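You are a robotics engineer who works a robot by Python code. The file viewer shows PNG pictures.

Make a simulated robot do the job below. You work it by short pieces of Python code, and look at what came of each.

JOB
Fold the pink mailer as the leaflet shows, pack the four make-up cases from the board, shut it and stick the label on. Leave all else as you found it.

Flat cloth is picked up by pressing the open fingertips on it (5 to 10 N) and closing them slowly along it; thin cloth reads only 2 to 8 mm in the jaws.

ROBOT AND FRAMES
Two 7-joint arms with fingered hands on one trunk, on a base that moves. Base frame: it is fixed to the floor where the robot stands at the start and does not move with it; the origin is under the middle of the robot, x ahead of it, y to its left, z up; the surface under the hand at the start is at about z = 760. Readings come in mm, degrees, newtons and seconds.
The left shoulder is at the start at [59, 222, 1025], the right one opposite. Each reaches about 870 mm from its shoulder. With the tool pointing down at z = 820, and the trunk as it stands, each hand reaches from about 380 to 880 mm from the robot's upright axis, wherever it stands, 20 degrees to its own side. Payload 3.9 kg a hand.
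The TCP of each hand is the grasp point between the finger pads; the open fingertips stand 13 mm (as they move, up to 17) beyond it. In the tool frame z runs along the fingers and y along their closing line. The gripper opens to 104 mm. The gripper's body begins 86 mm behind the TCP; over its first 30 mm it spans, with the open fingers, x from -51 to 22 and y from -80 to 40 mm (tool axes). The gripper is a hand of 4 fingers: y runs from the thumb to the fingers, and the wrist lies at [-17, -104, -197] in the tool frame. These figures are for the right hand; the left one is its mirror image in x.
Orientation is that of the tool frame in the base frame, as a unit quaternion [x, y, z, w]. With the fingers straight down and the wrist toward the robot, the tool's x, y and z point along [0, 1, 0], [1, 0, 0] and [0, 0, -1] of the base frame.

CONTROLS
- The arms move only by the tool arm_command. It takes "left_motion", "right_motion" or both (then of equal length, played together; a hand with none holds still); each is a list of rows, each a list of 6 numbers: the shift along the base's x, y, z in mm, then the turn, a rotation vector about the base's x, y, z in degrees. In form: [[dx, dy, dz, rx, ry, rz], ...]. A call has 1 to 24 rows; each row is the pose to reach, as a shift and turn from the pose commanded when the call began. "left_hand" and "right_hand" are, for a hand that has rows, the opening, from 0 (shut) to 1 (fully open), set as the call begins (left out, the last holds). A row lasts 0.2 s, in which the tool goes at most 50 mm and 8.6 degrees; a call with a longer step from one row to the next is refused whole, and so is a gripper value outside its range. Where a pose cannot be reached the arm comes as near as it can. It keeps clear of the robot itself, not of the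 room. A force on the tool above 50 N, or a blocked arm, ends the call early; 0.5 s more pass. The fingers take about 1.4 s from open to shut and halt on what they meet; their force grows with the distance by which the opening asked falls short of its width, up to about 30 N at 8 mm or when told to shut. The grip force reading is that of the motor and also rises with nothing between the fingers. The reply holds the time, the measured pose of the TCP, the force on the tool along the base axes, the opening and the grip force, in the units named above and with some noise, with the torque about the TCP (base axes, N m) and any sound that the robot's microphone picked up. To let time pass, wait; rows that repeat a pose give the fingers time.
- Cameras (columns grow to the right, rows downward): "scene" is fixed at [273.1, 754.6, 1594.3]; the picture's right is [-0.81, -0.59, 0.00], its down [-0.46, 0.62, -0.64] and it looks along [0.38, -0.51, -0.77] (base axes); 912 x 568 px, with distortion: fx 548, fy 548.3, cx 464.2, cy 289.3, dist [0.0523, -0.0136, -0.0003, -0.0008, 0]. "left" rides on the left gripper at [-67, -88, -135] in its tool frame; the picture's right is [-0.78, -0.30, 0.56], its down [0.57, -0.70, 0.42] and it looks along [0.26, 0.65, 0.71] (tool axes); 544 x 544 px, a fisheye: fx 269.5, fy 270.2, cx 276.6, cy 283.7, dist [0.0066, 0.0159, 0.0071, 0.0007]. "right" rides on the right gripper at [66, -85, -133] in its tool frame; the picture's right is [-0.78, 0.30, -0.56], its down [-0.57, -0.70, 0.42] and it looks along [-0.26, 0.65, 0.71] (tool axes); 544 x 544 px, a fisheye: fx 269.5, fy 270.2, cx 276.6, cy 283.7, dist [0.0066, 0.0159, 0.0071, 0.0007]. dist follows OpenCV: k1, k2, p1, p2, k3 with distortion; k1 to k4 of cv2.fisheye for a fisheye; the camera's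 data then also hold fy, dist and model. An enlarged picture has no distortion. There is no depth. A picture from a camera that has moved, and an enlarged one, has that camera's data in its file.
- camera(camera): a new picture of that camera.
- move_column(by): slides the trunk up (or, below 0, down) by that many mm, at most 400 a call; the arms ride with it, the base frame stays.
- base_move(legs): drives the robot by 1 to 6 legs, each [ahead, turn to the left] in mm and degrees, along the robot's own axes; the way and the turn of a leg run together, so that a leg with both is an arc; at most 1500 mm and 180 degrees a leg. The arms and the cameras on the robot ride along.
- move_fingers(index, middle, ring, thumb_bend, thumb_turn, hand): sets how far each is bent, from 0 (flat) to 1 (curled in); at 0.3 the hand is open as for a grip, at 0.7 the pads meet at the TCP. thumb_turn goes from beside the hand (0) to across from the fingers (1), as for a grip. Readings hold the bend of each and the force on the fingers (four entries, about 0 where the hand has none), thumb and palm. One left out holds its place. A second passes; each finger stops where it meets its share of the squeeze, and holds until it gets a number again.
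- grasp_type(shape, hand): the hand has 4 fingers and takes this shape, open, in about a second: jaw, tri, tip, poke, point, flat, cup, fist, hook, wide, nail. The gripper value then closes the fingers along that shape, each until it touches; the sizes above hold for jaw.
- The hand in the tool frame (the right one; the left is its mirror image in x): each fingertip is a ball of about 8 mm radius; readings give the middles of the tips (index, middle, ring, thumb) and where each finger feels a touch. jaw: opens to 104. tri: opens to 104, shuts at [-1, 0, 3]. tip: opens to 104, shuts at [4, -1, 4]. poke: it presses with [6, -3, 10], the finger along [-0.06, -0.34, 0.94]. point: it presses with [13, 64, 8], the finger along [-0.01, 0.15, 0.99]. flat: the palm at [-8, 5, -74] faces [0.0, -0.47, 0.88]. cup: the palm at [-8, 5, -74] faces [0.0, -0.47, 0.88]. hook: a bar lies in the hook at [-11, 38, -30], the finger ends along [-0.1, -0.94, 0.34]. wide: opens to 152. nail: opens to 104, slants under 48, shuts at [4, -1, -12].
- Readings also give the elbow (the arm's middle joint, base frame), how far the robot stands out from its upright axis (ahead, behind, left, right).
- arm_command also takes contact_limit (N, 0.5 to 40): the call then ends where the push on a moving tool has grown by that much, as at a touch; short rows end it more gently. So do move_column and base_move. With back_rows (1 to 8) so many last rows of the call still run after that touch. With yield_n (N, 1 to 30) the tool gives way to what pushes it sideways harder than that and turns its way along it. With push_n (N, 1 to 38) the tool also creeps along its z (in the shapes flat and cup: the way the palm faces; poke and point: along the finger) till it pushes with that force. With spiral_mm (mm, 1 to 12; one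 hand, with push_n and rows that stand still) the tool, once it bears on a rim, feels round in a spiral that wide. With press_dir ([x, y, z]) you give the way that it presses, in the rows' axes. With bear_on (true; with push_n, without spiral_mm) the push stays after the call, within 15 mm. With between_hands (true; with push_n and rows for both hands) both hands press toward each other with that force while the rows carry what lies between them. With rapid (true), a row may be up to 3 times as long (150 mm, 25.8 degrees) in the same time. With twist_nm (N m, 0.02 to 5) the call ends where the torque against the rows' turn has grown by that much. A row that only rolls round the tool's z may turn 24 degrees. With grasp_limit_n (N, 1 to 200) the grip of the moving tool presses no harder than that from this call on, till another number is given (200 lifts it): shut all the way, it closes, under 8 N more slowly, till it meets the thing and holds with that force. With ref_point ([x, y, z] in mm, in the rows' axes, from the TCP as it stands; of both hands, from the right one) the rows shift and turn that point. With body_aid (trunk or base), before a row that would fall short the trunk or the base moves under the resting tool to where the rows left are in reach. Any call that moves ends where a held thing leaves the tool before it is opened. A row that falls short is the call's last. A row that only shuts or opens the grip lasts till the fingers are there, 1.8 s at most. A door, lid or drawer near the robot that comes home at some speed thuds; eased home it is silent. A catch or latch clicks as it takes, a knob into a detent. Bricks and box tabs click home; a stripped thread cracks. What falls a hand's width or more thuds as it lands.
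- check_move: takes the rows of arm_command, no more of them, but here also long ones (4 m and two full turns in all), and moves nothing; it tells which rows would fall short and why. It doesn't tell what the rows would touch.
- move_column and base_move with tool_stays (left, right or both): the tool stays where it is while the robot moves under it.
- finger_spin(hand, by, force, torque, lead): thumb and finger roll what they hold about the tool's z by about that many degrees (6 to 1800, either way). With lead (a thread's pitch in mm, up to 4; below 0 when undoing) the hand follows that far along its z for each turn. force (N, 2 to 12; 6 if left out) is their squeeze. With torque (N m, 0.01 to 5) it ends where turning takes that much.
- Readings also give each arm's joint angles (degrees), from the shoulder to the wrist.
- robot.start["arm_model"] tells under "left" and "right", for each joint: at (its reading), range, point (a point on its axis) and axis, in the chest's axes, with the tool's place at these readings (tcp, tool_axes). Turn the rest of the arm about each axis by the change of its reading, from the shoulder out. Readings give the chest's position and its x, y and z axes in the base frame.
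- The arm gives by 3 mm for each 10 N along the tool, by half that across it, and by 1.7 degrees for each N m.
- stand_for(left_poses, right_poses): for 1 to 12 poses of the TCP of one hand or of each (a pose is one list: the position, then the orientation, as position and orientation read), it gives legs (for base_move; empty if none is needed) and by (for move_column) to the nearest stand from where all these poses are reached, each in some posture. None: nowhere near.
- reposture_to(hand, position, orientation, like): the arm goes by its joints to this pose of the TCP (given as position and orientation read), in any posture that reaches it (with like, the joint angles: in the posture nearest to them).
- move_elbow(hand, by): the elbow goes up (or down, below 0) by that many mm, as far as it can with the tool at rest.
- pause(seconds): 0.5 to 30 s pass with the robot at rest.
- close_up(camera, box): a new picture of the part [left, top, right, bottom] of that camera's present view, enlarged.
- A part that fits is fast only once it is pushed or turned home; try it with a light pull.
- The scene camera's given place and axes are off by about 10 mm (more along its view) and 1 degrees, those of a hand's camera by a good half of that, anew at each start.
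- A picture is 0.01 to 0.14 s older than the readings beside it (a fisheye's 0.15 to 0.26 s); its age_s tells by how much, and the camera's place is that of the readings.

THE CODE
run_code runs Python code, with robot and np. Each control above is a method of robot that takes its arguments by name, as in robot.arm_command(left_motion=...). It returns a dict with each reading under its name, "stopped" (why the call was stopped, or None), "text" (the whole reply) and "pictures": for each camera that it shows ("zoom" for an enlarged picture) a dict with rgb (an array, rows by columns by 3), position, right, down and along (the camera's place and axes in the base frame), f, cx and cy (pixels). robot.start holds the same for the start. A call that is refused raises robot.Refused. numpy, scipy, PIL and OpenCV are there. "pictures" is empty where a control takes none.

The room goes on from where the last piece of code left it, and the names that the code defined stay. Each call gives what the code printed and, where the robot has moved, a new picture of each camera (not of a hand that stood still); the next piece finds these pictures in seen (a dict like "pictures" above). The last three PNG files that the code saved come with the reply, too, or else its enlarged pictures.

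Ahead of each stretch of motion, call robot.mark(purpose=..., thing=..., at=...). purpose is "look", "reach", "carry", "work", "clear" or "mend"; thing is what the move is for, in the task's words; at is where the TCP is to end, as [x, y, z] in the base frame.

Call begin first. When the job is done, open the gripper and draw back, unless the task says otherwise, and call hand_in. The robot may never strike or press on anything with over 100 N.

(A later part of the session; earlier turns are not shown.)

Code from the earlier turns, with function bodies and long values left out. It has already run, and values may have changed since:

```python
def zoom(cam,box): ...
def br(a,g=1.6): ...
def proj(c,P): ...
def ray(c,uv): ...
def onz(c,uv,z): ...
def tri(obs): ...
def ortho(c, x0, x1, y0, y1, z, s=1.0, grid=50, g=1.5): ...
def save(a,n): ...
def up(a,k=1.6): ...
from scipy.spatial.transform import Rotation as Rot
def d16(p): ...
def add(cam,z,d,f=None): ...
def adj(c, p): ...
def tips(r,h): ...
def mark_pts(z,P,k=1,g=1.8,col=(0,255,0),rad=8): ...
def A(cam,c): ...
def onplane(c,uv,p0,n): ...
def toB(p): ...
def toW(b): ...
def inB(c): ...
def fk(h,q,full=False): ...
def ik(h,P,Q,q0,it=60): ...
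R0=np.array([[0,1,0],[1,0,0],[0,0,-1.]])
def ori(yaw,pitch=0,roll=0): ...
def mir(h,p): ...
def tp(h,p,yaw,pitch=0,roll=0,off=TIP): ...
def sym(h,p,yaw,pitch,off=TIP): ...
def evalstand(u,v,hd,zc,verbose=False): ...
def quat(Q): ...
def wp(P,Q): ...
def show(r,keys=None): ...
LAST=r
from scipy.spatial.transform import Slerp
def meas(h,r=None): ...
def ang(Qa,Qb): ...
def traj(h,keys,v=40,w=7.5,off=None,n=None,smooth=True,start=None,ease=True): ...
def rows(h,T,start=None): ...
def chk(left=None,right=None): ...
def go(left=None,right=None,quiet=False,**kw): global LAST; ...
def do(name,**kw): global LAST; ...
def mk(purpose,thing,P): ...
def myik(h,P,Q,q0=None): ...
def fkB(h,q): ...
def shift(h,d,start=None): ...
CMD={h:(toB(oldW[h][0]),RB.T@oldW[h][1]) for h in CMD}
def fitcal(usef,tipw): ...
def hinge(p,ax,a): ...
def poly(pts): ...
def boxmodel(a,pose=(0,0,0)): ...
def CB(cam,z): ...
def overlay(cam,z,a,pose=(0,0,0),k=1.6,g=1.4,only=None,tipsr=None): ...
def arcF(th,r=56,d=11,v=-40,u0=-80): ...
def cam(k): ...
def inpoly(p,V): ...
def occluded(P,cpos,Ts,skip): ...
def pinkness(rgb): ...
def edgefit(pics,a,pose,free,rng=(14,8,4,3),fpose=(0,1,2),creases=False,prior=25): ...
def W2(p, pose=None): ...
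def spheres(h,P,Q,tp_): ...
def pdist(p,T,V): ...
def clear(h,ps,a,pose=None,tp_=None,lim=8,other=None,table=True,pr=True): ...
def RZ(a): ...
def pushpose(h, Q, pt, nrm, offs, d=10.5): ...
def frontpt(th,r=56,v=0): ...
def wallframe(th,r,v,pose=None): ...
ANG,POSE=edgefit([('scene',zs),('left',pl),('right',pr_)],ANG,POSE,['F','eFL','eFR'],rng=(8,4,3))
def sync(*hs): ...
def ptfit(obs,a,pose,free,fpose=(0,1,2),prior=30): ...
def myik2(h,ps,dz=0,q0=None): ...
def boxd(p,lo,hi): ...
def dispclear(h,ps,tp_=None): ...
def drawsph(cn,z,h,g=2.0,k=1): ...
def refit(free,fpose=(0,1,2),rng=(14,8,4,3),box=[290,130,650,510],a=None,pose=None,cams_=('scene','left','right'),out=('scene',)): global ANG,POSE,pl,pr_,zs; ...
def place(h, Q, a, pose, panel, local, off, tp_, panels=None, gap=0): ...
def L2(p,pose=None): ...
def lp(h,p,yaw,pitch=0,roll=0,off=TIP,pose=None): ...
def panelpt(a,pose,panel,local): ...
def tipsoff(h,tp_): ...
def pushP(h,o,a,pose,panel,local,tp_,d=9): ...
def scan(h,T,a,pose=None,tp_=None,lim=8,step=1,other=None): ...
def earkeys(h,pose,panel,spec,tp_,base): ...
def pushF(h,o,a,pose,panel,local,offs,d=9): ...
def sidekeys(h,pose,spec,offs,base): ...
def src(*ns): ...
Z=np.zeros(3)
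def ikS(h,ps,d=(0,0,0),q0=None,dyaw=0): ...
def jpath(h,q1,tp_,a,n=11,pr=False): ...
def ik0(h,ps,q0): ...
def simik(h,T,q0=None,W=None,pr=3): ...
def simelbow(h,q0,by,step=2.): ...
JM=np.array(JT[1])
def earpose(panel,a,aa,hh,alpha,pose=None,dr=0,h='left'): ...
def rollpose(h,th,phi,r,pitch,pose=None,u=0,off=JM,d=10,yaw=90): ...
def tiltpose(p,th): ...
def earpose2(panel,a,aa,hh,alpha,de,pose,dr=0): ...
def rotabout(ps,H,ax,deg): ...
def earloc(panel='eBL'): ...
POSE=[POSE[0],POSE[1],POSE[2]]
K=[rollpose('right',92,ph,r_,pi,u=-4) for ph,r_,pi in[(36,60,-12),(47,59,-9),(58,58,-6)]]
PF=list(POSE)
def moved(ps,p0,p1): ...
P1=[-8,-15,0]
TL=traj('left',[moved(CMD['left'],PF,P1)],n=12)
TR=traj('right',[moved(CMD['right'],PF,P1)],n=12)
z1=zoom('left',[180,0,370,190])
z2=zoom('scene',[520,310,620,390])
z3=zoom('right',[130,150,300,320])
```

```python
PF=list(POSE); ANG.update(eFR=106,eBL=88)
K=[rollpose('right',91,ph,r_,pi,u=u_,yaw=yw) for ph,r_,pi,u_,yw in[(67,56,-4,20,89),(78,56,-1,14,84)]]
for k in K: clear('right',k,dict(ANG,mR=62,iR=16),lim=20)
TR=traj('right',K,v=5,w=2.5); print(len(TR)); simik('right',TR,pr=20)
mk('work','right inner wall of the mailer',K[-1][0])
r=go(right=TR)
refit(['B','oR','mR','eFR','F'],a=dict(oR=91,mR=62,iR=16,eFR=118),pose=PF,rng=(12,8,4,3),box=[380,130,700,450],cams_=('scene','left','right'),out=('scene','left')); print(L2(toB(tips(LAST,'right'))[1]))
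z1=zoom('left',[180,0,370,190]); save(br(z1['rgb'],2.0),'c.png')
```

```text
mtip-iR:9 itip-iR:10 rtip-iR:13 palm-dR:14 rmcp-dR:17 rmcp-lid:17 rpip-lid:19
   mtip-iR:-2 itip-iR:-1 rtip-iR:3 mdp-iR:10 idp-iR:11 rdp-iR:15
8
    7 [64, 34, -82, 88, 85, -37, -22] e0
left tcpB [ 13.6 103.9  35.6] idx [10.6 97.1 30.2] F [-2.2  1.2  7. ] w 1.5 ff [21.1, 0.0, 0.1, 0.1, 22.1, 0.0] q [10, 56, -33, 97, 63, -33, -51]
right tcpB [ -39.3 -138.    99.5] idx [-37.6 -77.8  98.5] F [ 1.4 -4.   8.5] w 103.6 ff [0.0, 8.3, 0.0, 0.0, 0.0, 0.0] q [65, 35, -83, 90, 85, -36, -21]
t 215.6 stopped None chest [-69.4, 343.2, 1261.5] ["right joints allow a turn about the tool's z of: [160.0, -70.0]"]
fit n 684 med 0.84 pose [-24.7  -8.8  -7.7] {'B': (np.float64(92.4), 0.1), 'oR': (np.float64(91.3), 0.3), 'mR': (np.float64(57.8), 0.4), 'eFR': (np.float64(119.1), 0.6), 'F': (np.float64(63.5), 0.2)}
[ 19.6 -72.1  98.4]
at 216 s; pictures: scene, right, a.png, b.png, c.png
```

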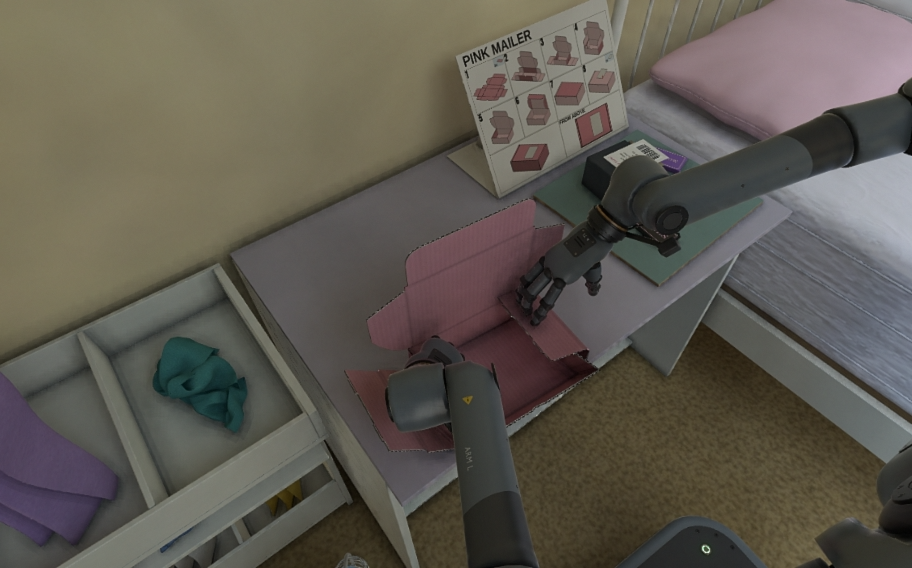

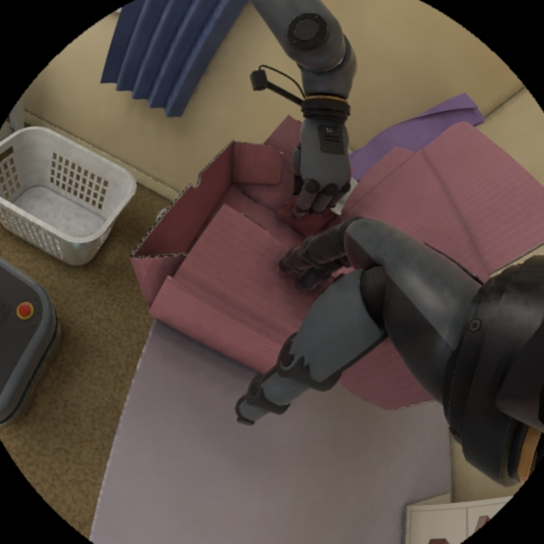

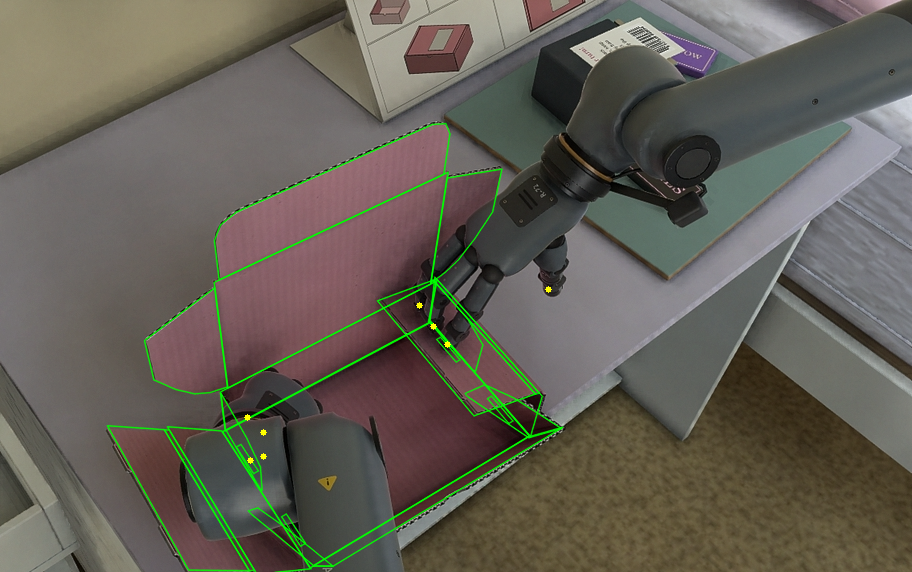

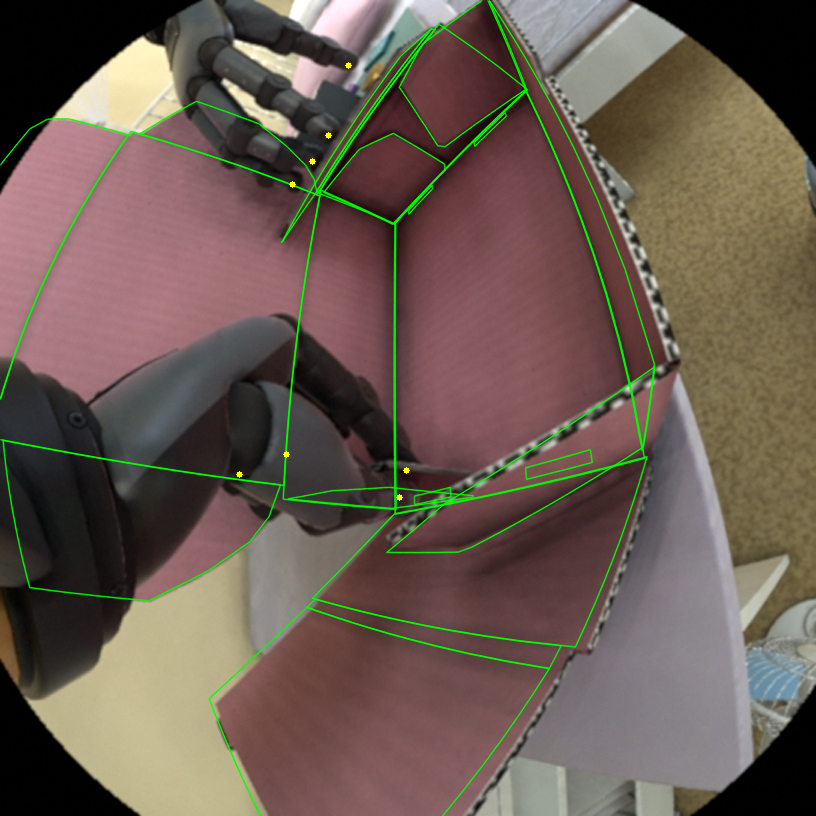

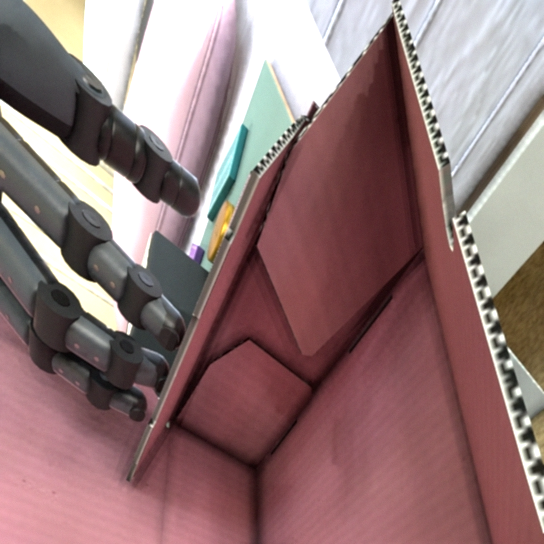

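```python
PF=list(POSE); refit(['eFL','oL','F'],fpose=(),rng=(8,4,3),box=[380,130,700,450],cams_=('scene','left','right'),out=())
A3=dict(ANG,B=82,eBL=76)
TIPO=[[-8.7,22.5,3.4],[11.1,-3.1,-46.3],[30.1,-7.2,-53.1],[-0.2,-27.0,3.0]]; TIPC=[[-5.9,8.5,3.7],[11.1,-3.2,-47.5],[30.0,-6.8,-56.6],[-0.1,-7.0,3.2]]
SPF=[(ANG['F'],ANG['eFL']+3,20,10),(72,82,15,4),(81,90,10,0),(89,94,6,-2)]
KF=[earpose2('eFL',dict(A3,F=f,eFL=e),56,43,al,de,PF,0) for f,e,al,de in SPF]
for (f,e,al,de),ps in zip(SPF,KF): print(round(f),L2(ps[0]),end=''); clear('left',ps,dict(A3,F=f,eFL=e),PF,tp_=TIPC if f>66 else TIPO,lim=14)
sync('left'); P,Q=KF[0]
KA=[(CMD['left'][0]-CMD['left'][1][:,2]*25+[0,6,20],CMD['left'][1]),(W2([-30,126,108]),Slerp([0,1],Rot.from_matrix([CMD['left'][1],Q]))(0.6).as_matrix()),(P-Q[:,2]*42,Q)]
TL=traj('left',KA,v=18,w=5); scan('left',TL,A3,PF,tp_=TIPO,lim=8); print('down'); scan('left',traj('left',[KF[0]],start=KA[-1],v=12),A3,PF,tp_=TIPO,lim=10)
o=simik('left',TL+traj('left',KF,start=KA[-1],v=12),pr=4)
```

```text
fit n 684 med 0.81 pose [-24.7  -8.8  -7.7] {'eFL': (np.float64(68.6), 0.4), 'oL': (np.float64(45.4), 0.2), 'F': (np.float64(63.6), 0.1)}
64 [-49.  137.4  66.8]   th10-oL:6 th10-mL:6 th8-iL:7 mdip-eFL:13 itip-eFL:13
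72 [-37.7 127.1  62.4]   th10-eFL:-4 itip-eFL:0 idp-eFL:5 mdip-eFL:12 imp-eFL:14
81 [-28.2 119.   55.4]   th10-eFL:-4 itip-eFL:0 idp-eFL:5 mdip-eFL:12 imp-eFL:14
89 [-21.4 115.   47.9]   th10-eFL:-4 itip-eFL:1 idp-eFL:5 mdip-eFL:11
0 th10-eBL:-6
1 th10-eBL:-1
down
3 th10-mL:9 th10-oL:9 th10-iL:9
4 th10-oL:6 th10-mL:6 th8-iL:7
    3 [7, 65, -28, 106, 72, -37, -52] e0
    7 [-1, 72, -17, 108, 102, -47, -84] e0
    11 [1, 67, -20, 102, 102, -49, -90] e0
    15 [21, 58, -32, 85, 99, -67, -88] e0
    16 [24, 56, -33, 82, 99, -69, -89] e0
at 216 s; pictures: 374_zoom.png
```

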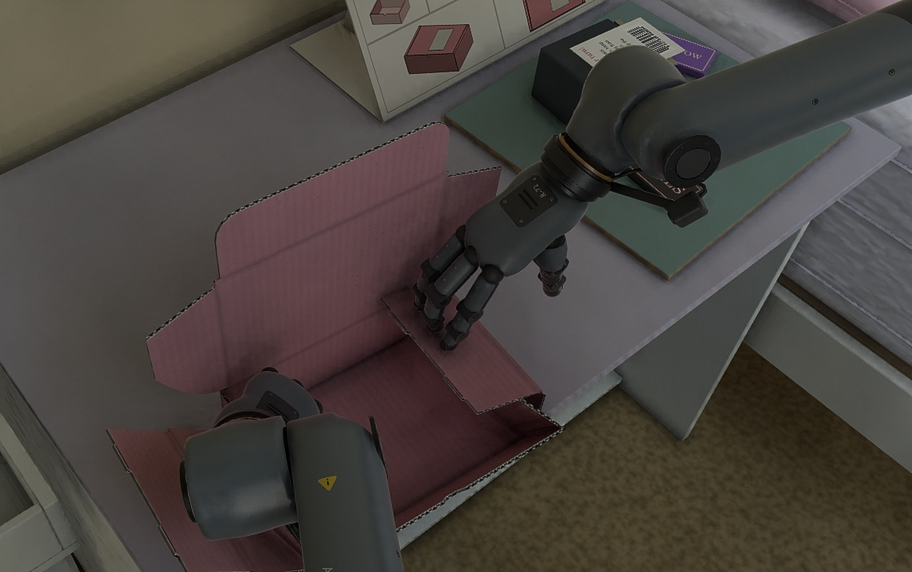

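```python
mk('reach','front-left ear of the mailer',KF[0][0])
r=go(left=[CMD['left']]*2+TL,left_hand=0.33)
refit(['B','oR','mR','eFR','F','eFL','eBL','oL'],a=dict(B=84,eBL=78),pose=PF,rng=(14,8,4,3),box=[380,130,700,450],cams_=('scene','left','right'),out=('scene','left')); print(L2(toB(tips(LAST,'right'))[1]))
```

```text
left tcpB [-65.4 137.5 101.5] idx [-72.1 113.5  95.6] F [-0.7  0.8  0. ] w 32.9 ff [0.0, 0.0, 0.0, 0.1, 0.0, 0.0] q [-2, 72, -16, 107, 105, -49, -87]
right tcpB [ -41.7 -135.8   97.8] idx [-40.4 -75.6  96.4] F [0.5 0.4 3.8] w 103.9 ff [0.0, 3.4, 0.0, 0.0, 0.0, 0.1] q [65, 35, -83, 90, 85, -36, -21]
t 220.1 stopped None chest [-67.3, 343.6, 1261.6] ["left joints allow a turn about the tool's z of: [200.0, -30.0]"]
fit n 701 med 0.71 pose [-24.9  -6.8  -7.9] {'B': (np.float64(85.0), 0.1), 'oR': (np.float64(91.3), 0.4), 'mR': (np.float64(61.6), 0.6), 'eFR': (np.float64(121.8), 1.2), 'F': (np.float64(65.1), 0.2), 'eFL': (np.float64(67.6), 0.5), 'eBL': (np.float64(84.3), 0.5), 'oL': (np.float64(44.7), 0.1)}
[ 16.6 -70.8  94.9]
at 220 s; pictures: scene, right, left, a.png, b.png
```

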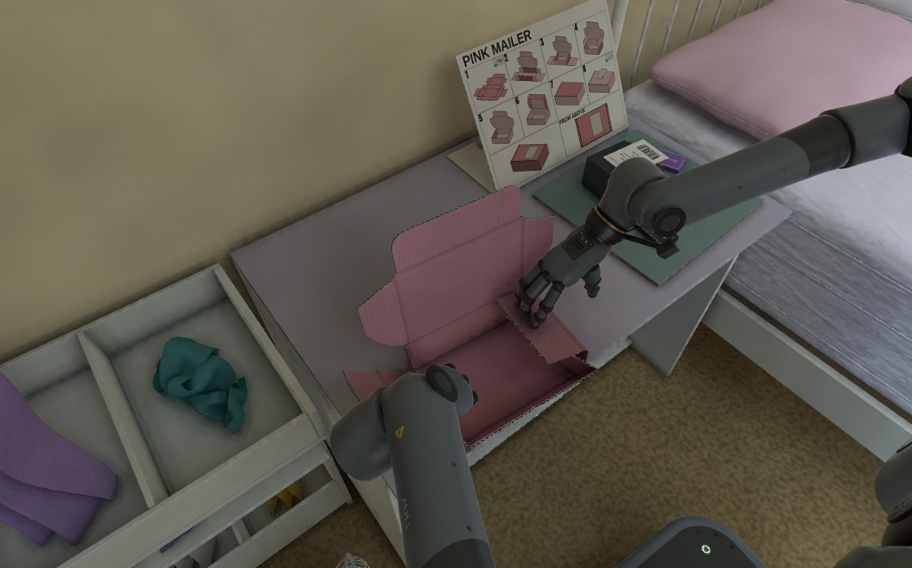

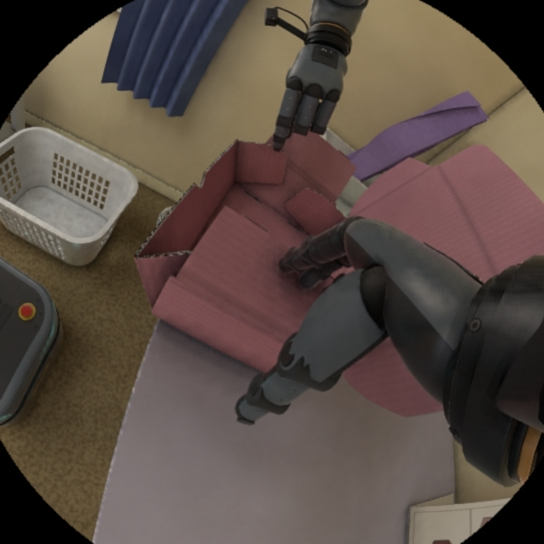

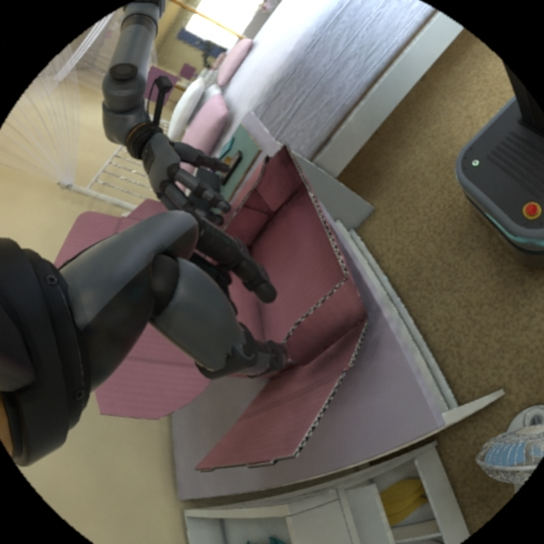

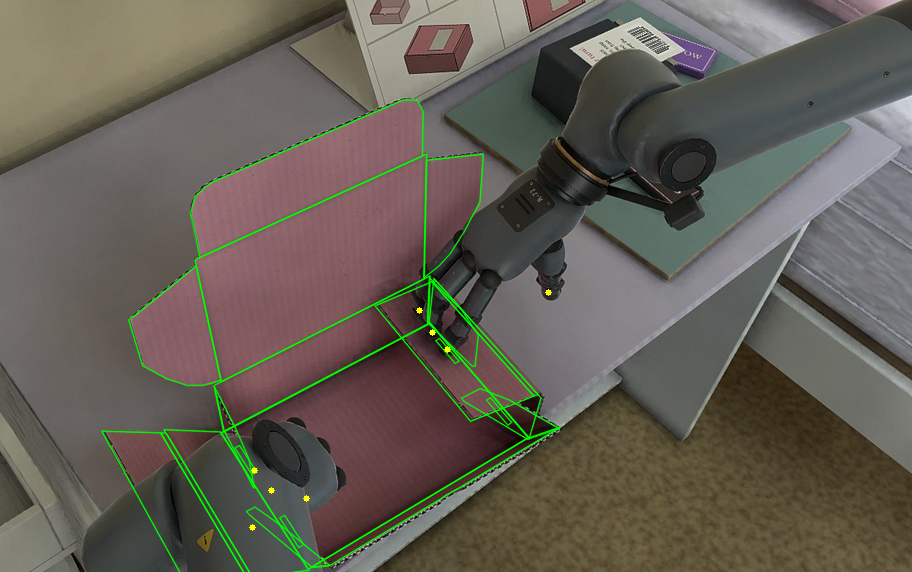

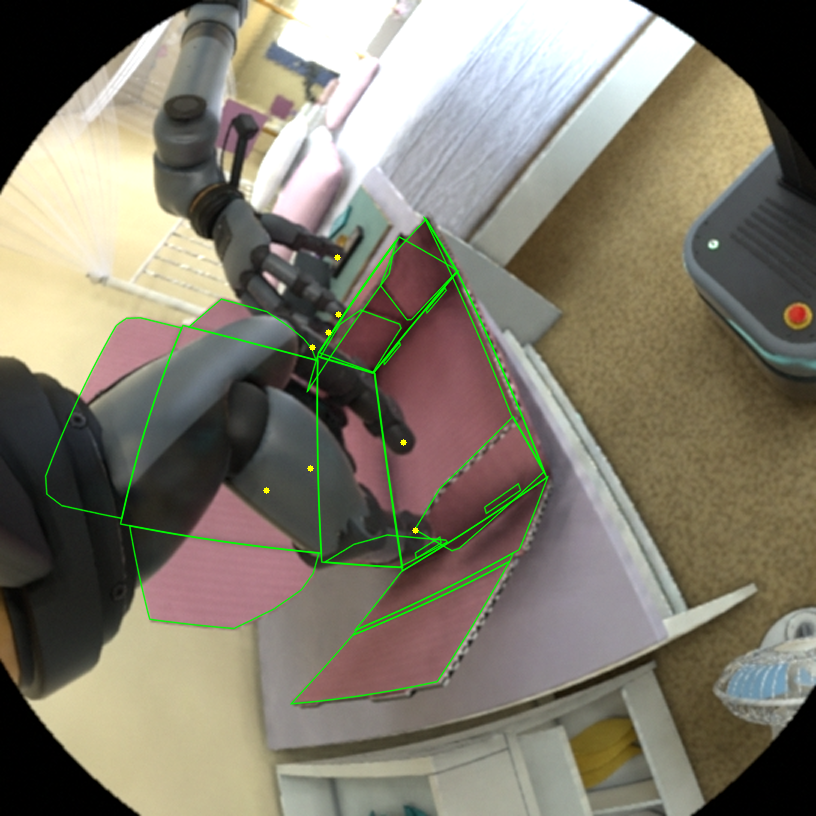

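```python
PF=list(POSE); A3=dict(ANG)
SPF=[(65,70,20,11),(73,80,12,5),(81,88,5,1),(89,93,-2,-1)]
KF=[earpose2('eFL',dict(A3,F=f,eFL=e),56,43,al,de,PF,0) for f,e,al,de in SPF]
for (f,e,al,de),ps in zip(SPF,KF): print(round(f),L2(ps[0]),end=''); clear('left',ps,dict(A3,F=f,eFL=e),PF,tp_=TIPC if f>66 else TIPO,lim=14)
r=go(left=traj('left',[KF[0]],v=13),quiet=True)
r=go(left=[CMD['left']],left_hand=0,grasp_limit_n=10,quiet=True); print(r['left_finger forces'],r['left_gripper_width'])
mk('work','front wall of the mailer, by its left ear',KF[-1][0])
r=go(left=traj('left',[(k[0]-[0,0,d],k[1]) for k,d in zip(KF[1:],(1,1.5,1.5))],v=5,w=2.5))
refit(['B','oR','mR','eFR','F','eFL'],a=dict(F=87,eFL=92,eFR=92),pose=PF,rng=(14,8,4,3),box=[380,130,700,450],cams_=('scene','left','right'),out=('scene','left')); print(L2(toB(tips(LAST,'right'))[1]))
```

```text
65 [-48.  138.8  65.9]   th10-oL:5 th10-mL:5 th8-iL:7 mdip-eFL:13 itip-eFL:13
73 [-36.7 129.1  61.5]   th10-eFL:-4 itip-eFL:0 idp-eFL:5 mdip-eFL:12 imp-eFL:14
81 [-27.8 121.   55.1]   th10-eFL:-4 itip-eFL:0 idp-eFL:5 mdip-eFL:12
89 [-20.7 115.9  47.3]   th10-eFL:-4 itip-eFL:1 idp-eFL:5 mdip-eFL:12 rdip-eBL:14
[9.3, 0.0, 0.0, 0.1, 8.3, 0.1] 4.3
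left tcpB [-27.4 110.9  42.7] idx [-35.  105.6  39.4] F [ 0.8 -0.1  0.2] w 3.5 ff [8.1, 0.0, 0.1, 0.0, 7.5, 0.1] q [30, 52, -36, 72, 99, -77, -87]
right tcpB [ -41.6 -136.6   96.5] idx [-40.3 -76.4  94.7] F [-0.1  0.5  2.5] w 103.8 ff [0.0, 1.9, 0.0, 0.0, 0.0, 0.1] q [65, 35, -83, 90, 85, -36, -21]
t 226.6 stopped None chest [-67.2, 343.4, 1261.6] ["left joints allow a turn about the tool's z of: [110.0, -270.0]"]
fit n 656 med 0.75 pose [-23.9  -5.1  -8.7] {'B': (np.float64(84.9), 0.1), 'oR': (np.float64(91.7), 0.3), 'mR': (np.float64(61.8), 0.5), 'eFR': (np.float64(79.0), 0.7), 'F': (np.float64(88.5), 0.2), 'eFL': (np.float64(94.6), 0.6)}
[ 17.7 -74.8  93.5]
at 227 s; pictures: scene, left, a.png, b.png
```

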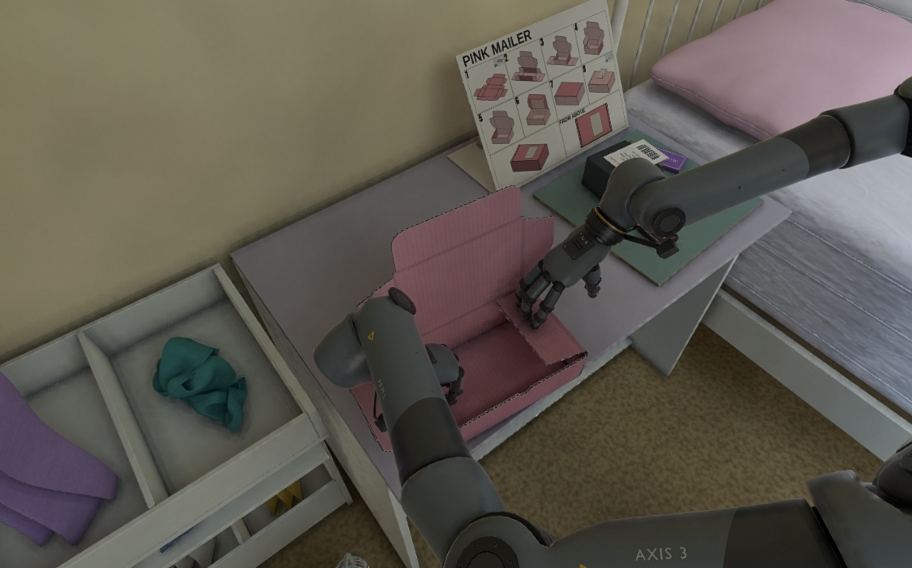

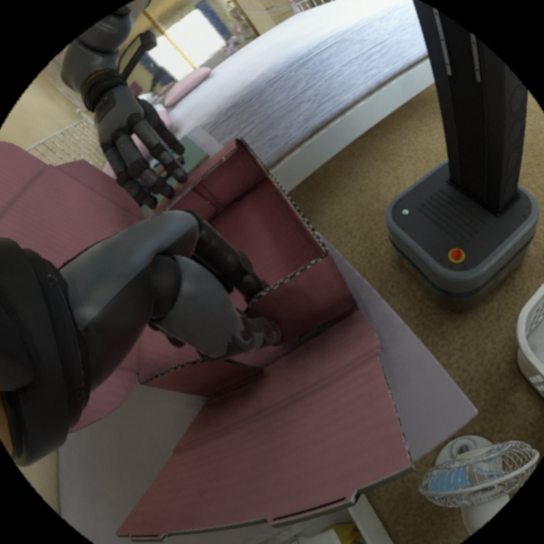

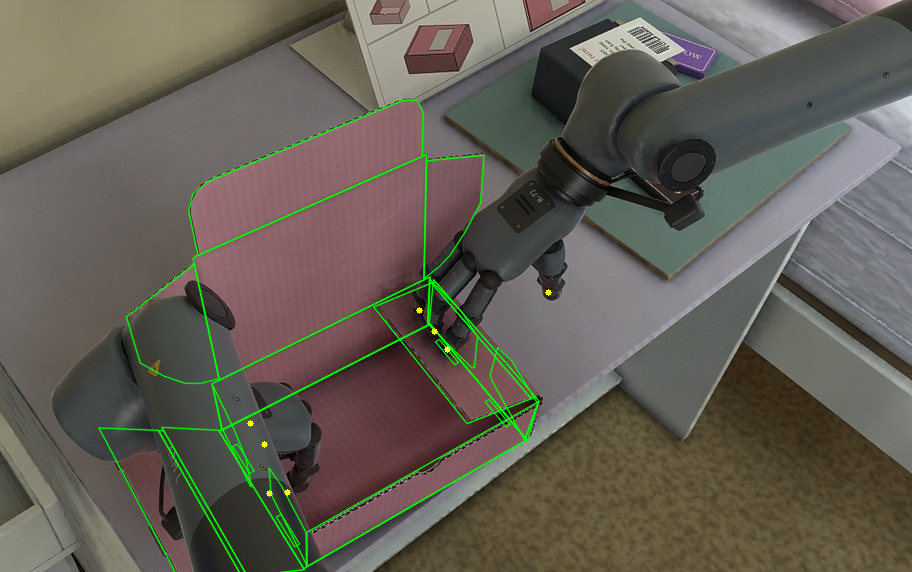

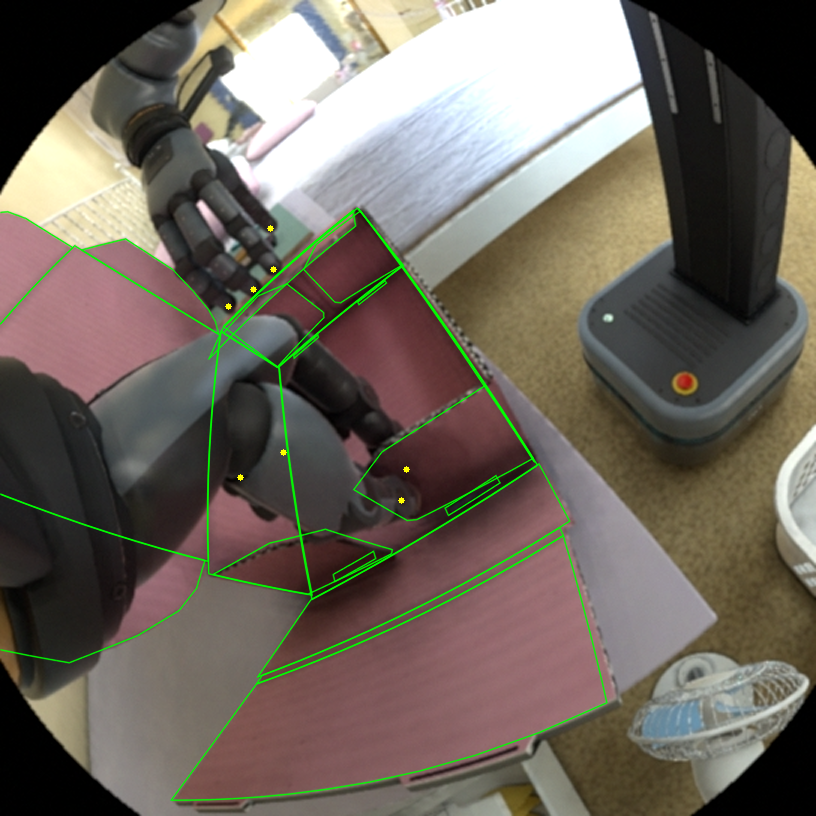

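```python
z1=zoom('left',[140,110,300,270]); save(br(z1['rgb'],2.2),'a.png')
PF=list(POSE); ANG.update(eFR=90,eBR=90)
def jt(w):
    y=8+52*w; return [[7+5*w,y-w,4+8*w*(1-w)],[-11,y,4+8*w*(1-w)],[-30-5*w,y,8*w*(1-w)],[0,-9-51*w,2.5]]
def jawpose(h,y,z,u=-3,pitch=0,yaw=90,pose=None):
    s=1 if h=='left' else -1; return lp(h,(u,s*(123-y),z),-s*yaw,pitch,0,off=Z,pose=pose)
print(L2(CMD['right'][0]),Rot.from_matrix(CMD['right'][1]@R0.T).as_euler('ZYX',degrees=True))
for w,y,z,m,i in[(0.45,24,86,74,16),(0.45,22,68,95,16),(0.45,21,52,110,18),(0.4,18,42,115,25),(0.25,11,36,110,48),(0.1,3.5,32,90,90)]:
    ps=jawpose('right',y,z,u=0,yaw=88); print(w,y,z,m+i,end=''); clear('right',ps,dict(ANG,oR=90,mR=m,iR=i),tp_=jt(w),lim=9,other=spheres('left',*meas('left'),LAST['left_fingertips']))
```

```text
[   3.5 -130.9   97.5] [77. -1.  0.]
0.45 24 86 90   itip-iR:-5 mtip-iR:-5 rtip-iR:-1 th10-mR:3 th10-oR:3 mdp-iR:5 idp-iR:6 th10-iR:7 rdp-iR:9
0.45 22 68 111   mtip-iR:-4 itip-iR:-3 th10-oR:-0 rtip-iR:-0 th10-mR:4 th10-eFR:7 idp-iR:8 th10-eBR:8 mdp-iR:9
0.45 21 52 128   mtip-iR:-2 itip-iR:-1 th10-oR:1 rtip-iR:1 th10-eFR:5 th10-eBR:7 idp-iR:9
0.4 18 42 140   mtip-iR:-1 itip-iR:-1 rtip-iR:1 th10-oR:1 th10-eFR:5 th10-eBR:7 idp-iR:8
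0.25 11 36 158   mtip-iR:-2 itip-iR:-1 rtip-iR:-1 th10-oR:1 th10-eFR:5 idp-iR:6 th10-eBR:6 rdp-iR:9
0.1 3.5 32 180   rtip-iR:-1 mtip-iR:-0 itip-iR:0 th10-oR:1 rtip-eBR:4 mtip-eBR:4 idp-iR:5 th10-eFR:5 itip-eFR:5
at 227 s; pictures: a.png
```

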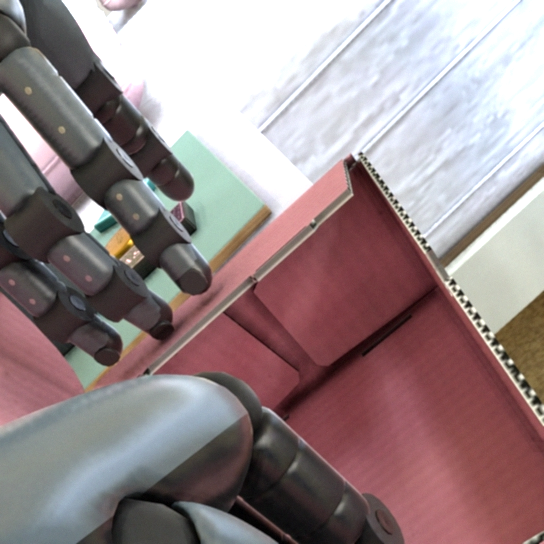

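```python
K1=jawpose('right',19,94,u=2,yaw=87); K2=jawpose('right',19,72,u=1,yaw=88); K3=jawpose('right',20,52,u=0,yaw=89)
TR=traj('right',[K1],n=3,ease=False)+traj('right',[K2,K3],start=K1,v=7)
simik('right',TR,pr=20)
mk('work','right inner wall of the mailer',jawpose('right',3.5,30,u=0)[0])
r=go(right=TR,right_hand=0.45,grasp_limit_n=25); print(r['right_fingertips'],[L2(p) for p in toB(tips(r,'right'))])
refit(['B','oR','mR','F'],a=dict(mR=110,iR=20,oR=90),pose=PF,rng=(10,6,4,3),box=[450,220,650,420],cams_=('scene','left','right'),out=('scene',))
z1=zoom('left',[140,110,300,270]); save(br(z1['rgb'],2.2),'b.png')
```

```text
10 [63, 24, -84, 77, 88, -36, -29] e0
left tcpB [-27.4 111.1  42.9] idx [-35.  105.9  39.5] F [0.1 0.  2.2] w 3.4 ff [7.9, 0.0, 0.1, 0.0, 7.5, 0.1] q [30, 52, -36, 72, 99, -77, -87]
right tcpB [ -40.7 -107.3   53.7] idx [-45.2 -75.5  49.6] F [1.1 0.9 2.7] w 47.4 ff [0.8, 2.0, 0.1, 0.0, 0.1, 0.0] q [63, 25, -83, 78, 88, -37, -29]
t 229.3 stopped None chest [-67.4, 343.4, 1261.6] ["right joints allow a turn about the tool's z of: [0.0, -40.0]"]
[[9.7, 30.6, 4.1], [-11.1, 32.7, 4.7], [-31.9, 31.8, -0.3], [0.5, -32.2, 3.3]] [array([-10.3, -72.8,  49.6]), array([ 10.5, -71. ,  49. ]), array([ 31.3, -72.3,  53.9]), array([  -2.1, -135.7,   50.4])]
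fit n 537 med 0.72 pose [-23.6  -0.6  -9. ] {'B': (np.float64(86.2), 0.1), 'oR': (np.float64(89.8), 0.3), 'mR': (np.float64(109.6), 0.5), 'F': (np.float64(88.5), 0.2)}
at 229 s; pictures: scene, right, a.png, b.png
```

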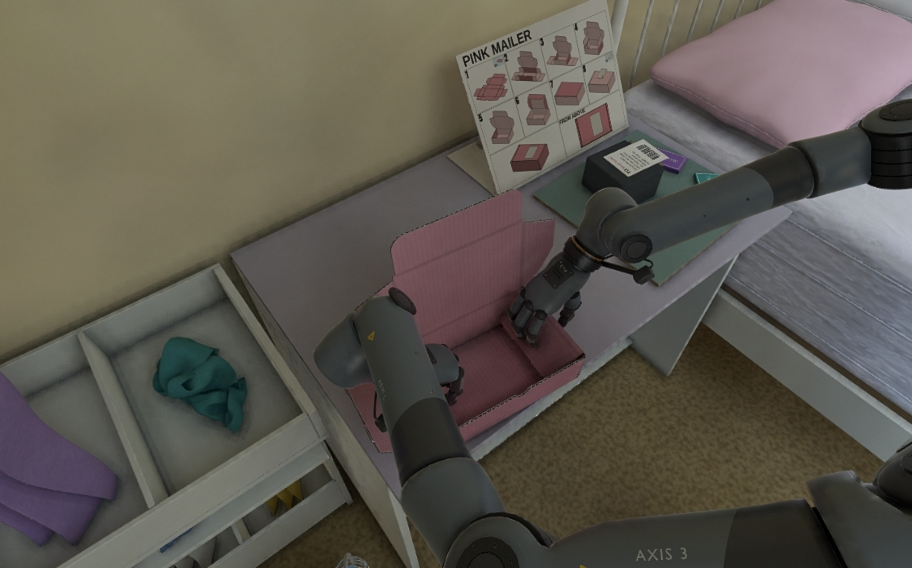

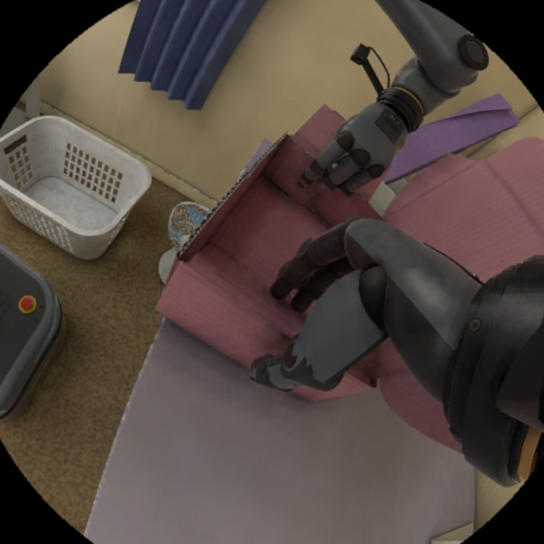

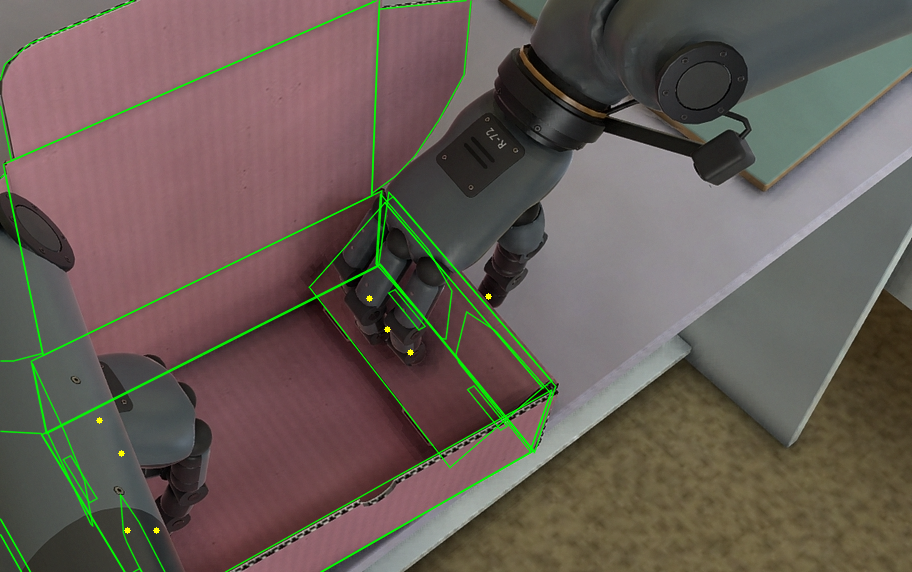

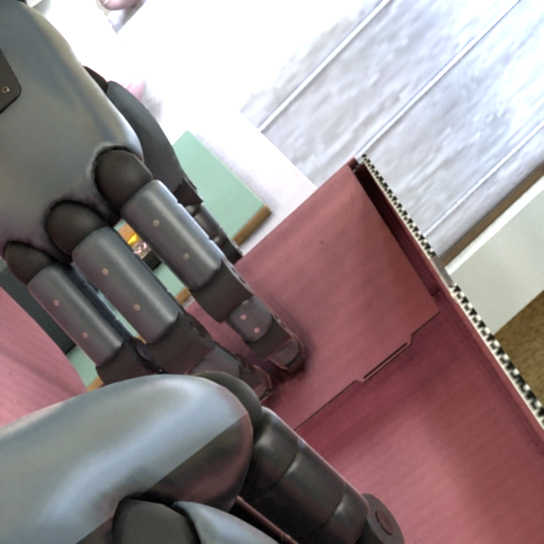

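```python
PF=list(POSE); print(L2(CMD['right'][0]))
r=go(right=traj('right',[jawpose('right',20,42,u=0)],v=6),quiet=True); print(r['right_finger forces'])
r=go(right=traj('right',[jawpose('right',12,36,u=0)],n=2,ease=False),right_hand=0.25); print([L2(p) for p in toB(tips(r,'right'))])
refit(['B','oR','iR','F'],a=dict(mR=110,iR=45,oR=90),pose=PF,rng=(10,6,4,3),box=[450,220,650,420],cams_=('scene','left','right'),out=('scene',))
z1=zoom('left',[140,110,300,270]); save(br(z1['rgb'],2.2),'b.png')
```

```text
[   0.8 -107.5   52. ]
[0.0, 2.2, 0.1, 0.1, 0.1, 0.0]
left tcpB [-27.2 110.9  42.8] idx [-34.8 105.7  39.4] F [ 0.3 -1.6  1.6] w 3.4 ff [8.6, 0.1, 0.1, 0.0, 7.9, 0.0] q [30, 52, -36, 72, 99, -77, -87]
right tcpB [ -41.5 -110.7   35. ] idx [-46.3 -82.4  30.8] F [0.  2.  0.9] w 37.2 ff [1.3, 1.0, 0.4, 0.0, 0.9, 0.0] q [61, 23, -83, 75, 88, -36, -32]
t 231.2 stopped None chest [-67.1, 343.5, 1261.6] ["right joints allow a turn about the tool's z of: [0.0, -40.0]"]
[array([ -9.7, -84.3,  30.8]), array([ 10.3, -84.3,  31.7]), array([ 30.8, -86.2,  35. ]), array([  -0.6, -135. ,   33.2])]
fit n 531 med 0.8 pose [-24.3  -3.3  -9.1] {'B': (np.float64(86.5), 0.1), 'oR': (np.float64(88.7), 0.4), 'iR': (np.float64(36.8), 0.6), 'F': (np.float64(88.6), 0.2)}
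at 231 s; pictures: scene, right, a.png, b.png
```

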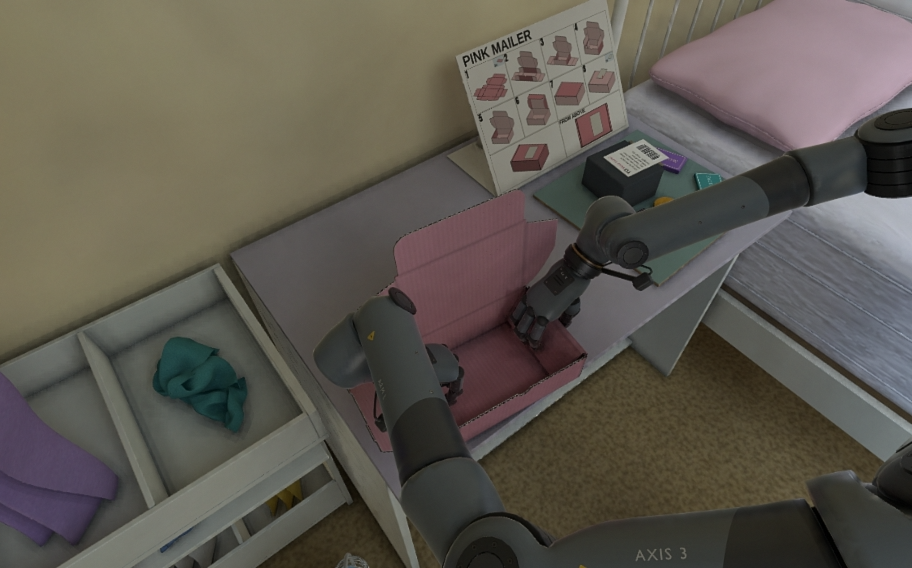

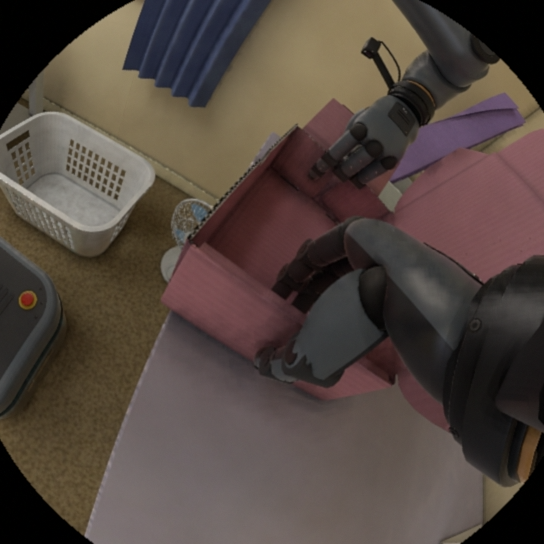

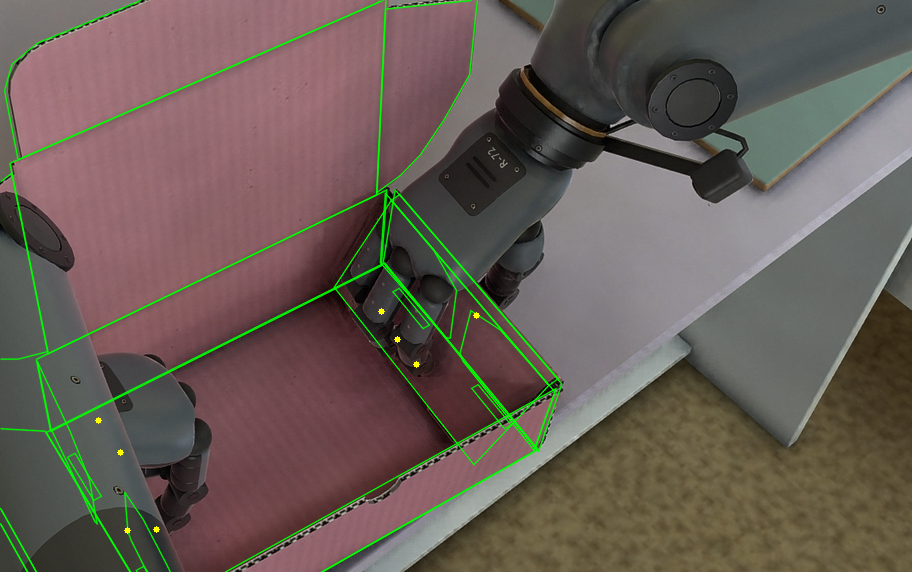

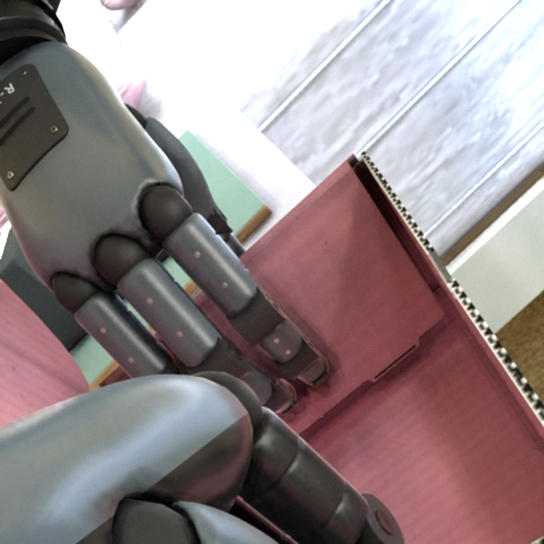

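```python
PF=list(POSE)
T=traj('right',[jawpose('right',4.5,33,u=0)],n=5,ease=False)
r=go(right=T+[T[-1]]*2,right_hand=0,grasp_limit_n=28); print([L2(p) for p in toB(tips(r,'right'))])
refit(['B','oR','iR','F'],a=dict(mR=92,iR=84,oR=90),pose=PF,rng=(8,5,4,3),box=[450,220,650,420],cams_=('scene','left','right'),out=('scene',))
z1=zoom('left',[140,110,300,270]); save(br(z1['rgb'],2.2),'b.png')
```

```text
left tcpB [-27.3 111.1  43. ] idx [-34.9 105.9  39.6] F [ 1.3 -0.6  1.4] w 2.6 ff [8.6, 0.0, 0.0, 0.0, 7.8, 0.0] q [30, 52, -36, 72, 99, -77, -87]
right tcpB [ -44.9 -121.    32.5] idx [ -50.  -100.8   28.8] F [-0.6  2.7  2.6] w 22.9 ff [8.2, 5.6, 0.9, 0.0, 12.3, 0.1] q [61, 25, -84, 77, 89, -36, -33]
t 233.1 stopped None chest [-67.3, 343.7, 1261.8] ["right joints allow a turn about the tool's z of: [0.0, -40.0]"]
[array([  -9.9, -100.3,   28.8]), array([  9. , -99.4,  28.8]), array([  29.7, -100.3,   32.8]), array([  -0.7, -135. ,   30.9])]
fit n 536 med 0.81 pose [-25.3  -6.   -9. ] {'B': (np.float64(86.9), 0.1), 'oR': (np.float64(86.2), 0.5), 'iR': (np.float64(69.0), 0.6), 'F': (np.float64(88.4), 0.2)}
at 233 s; pictures: scene, right, a.png, b.png
```

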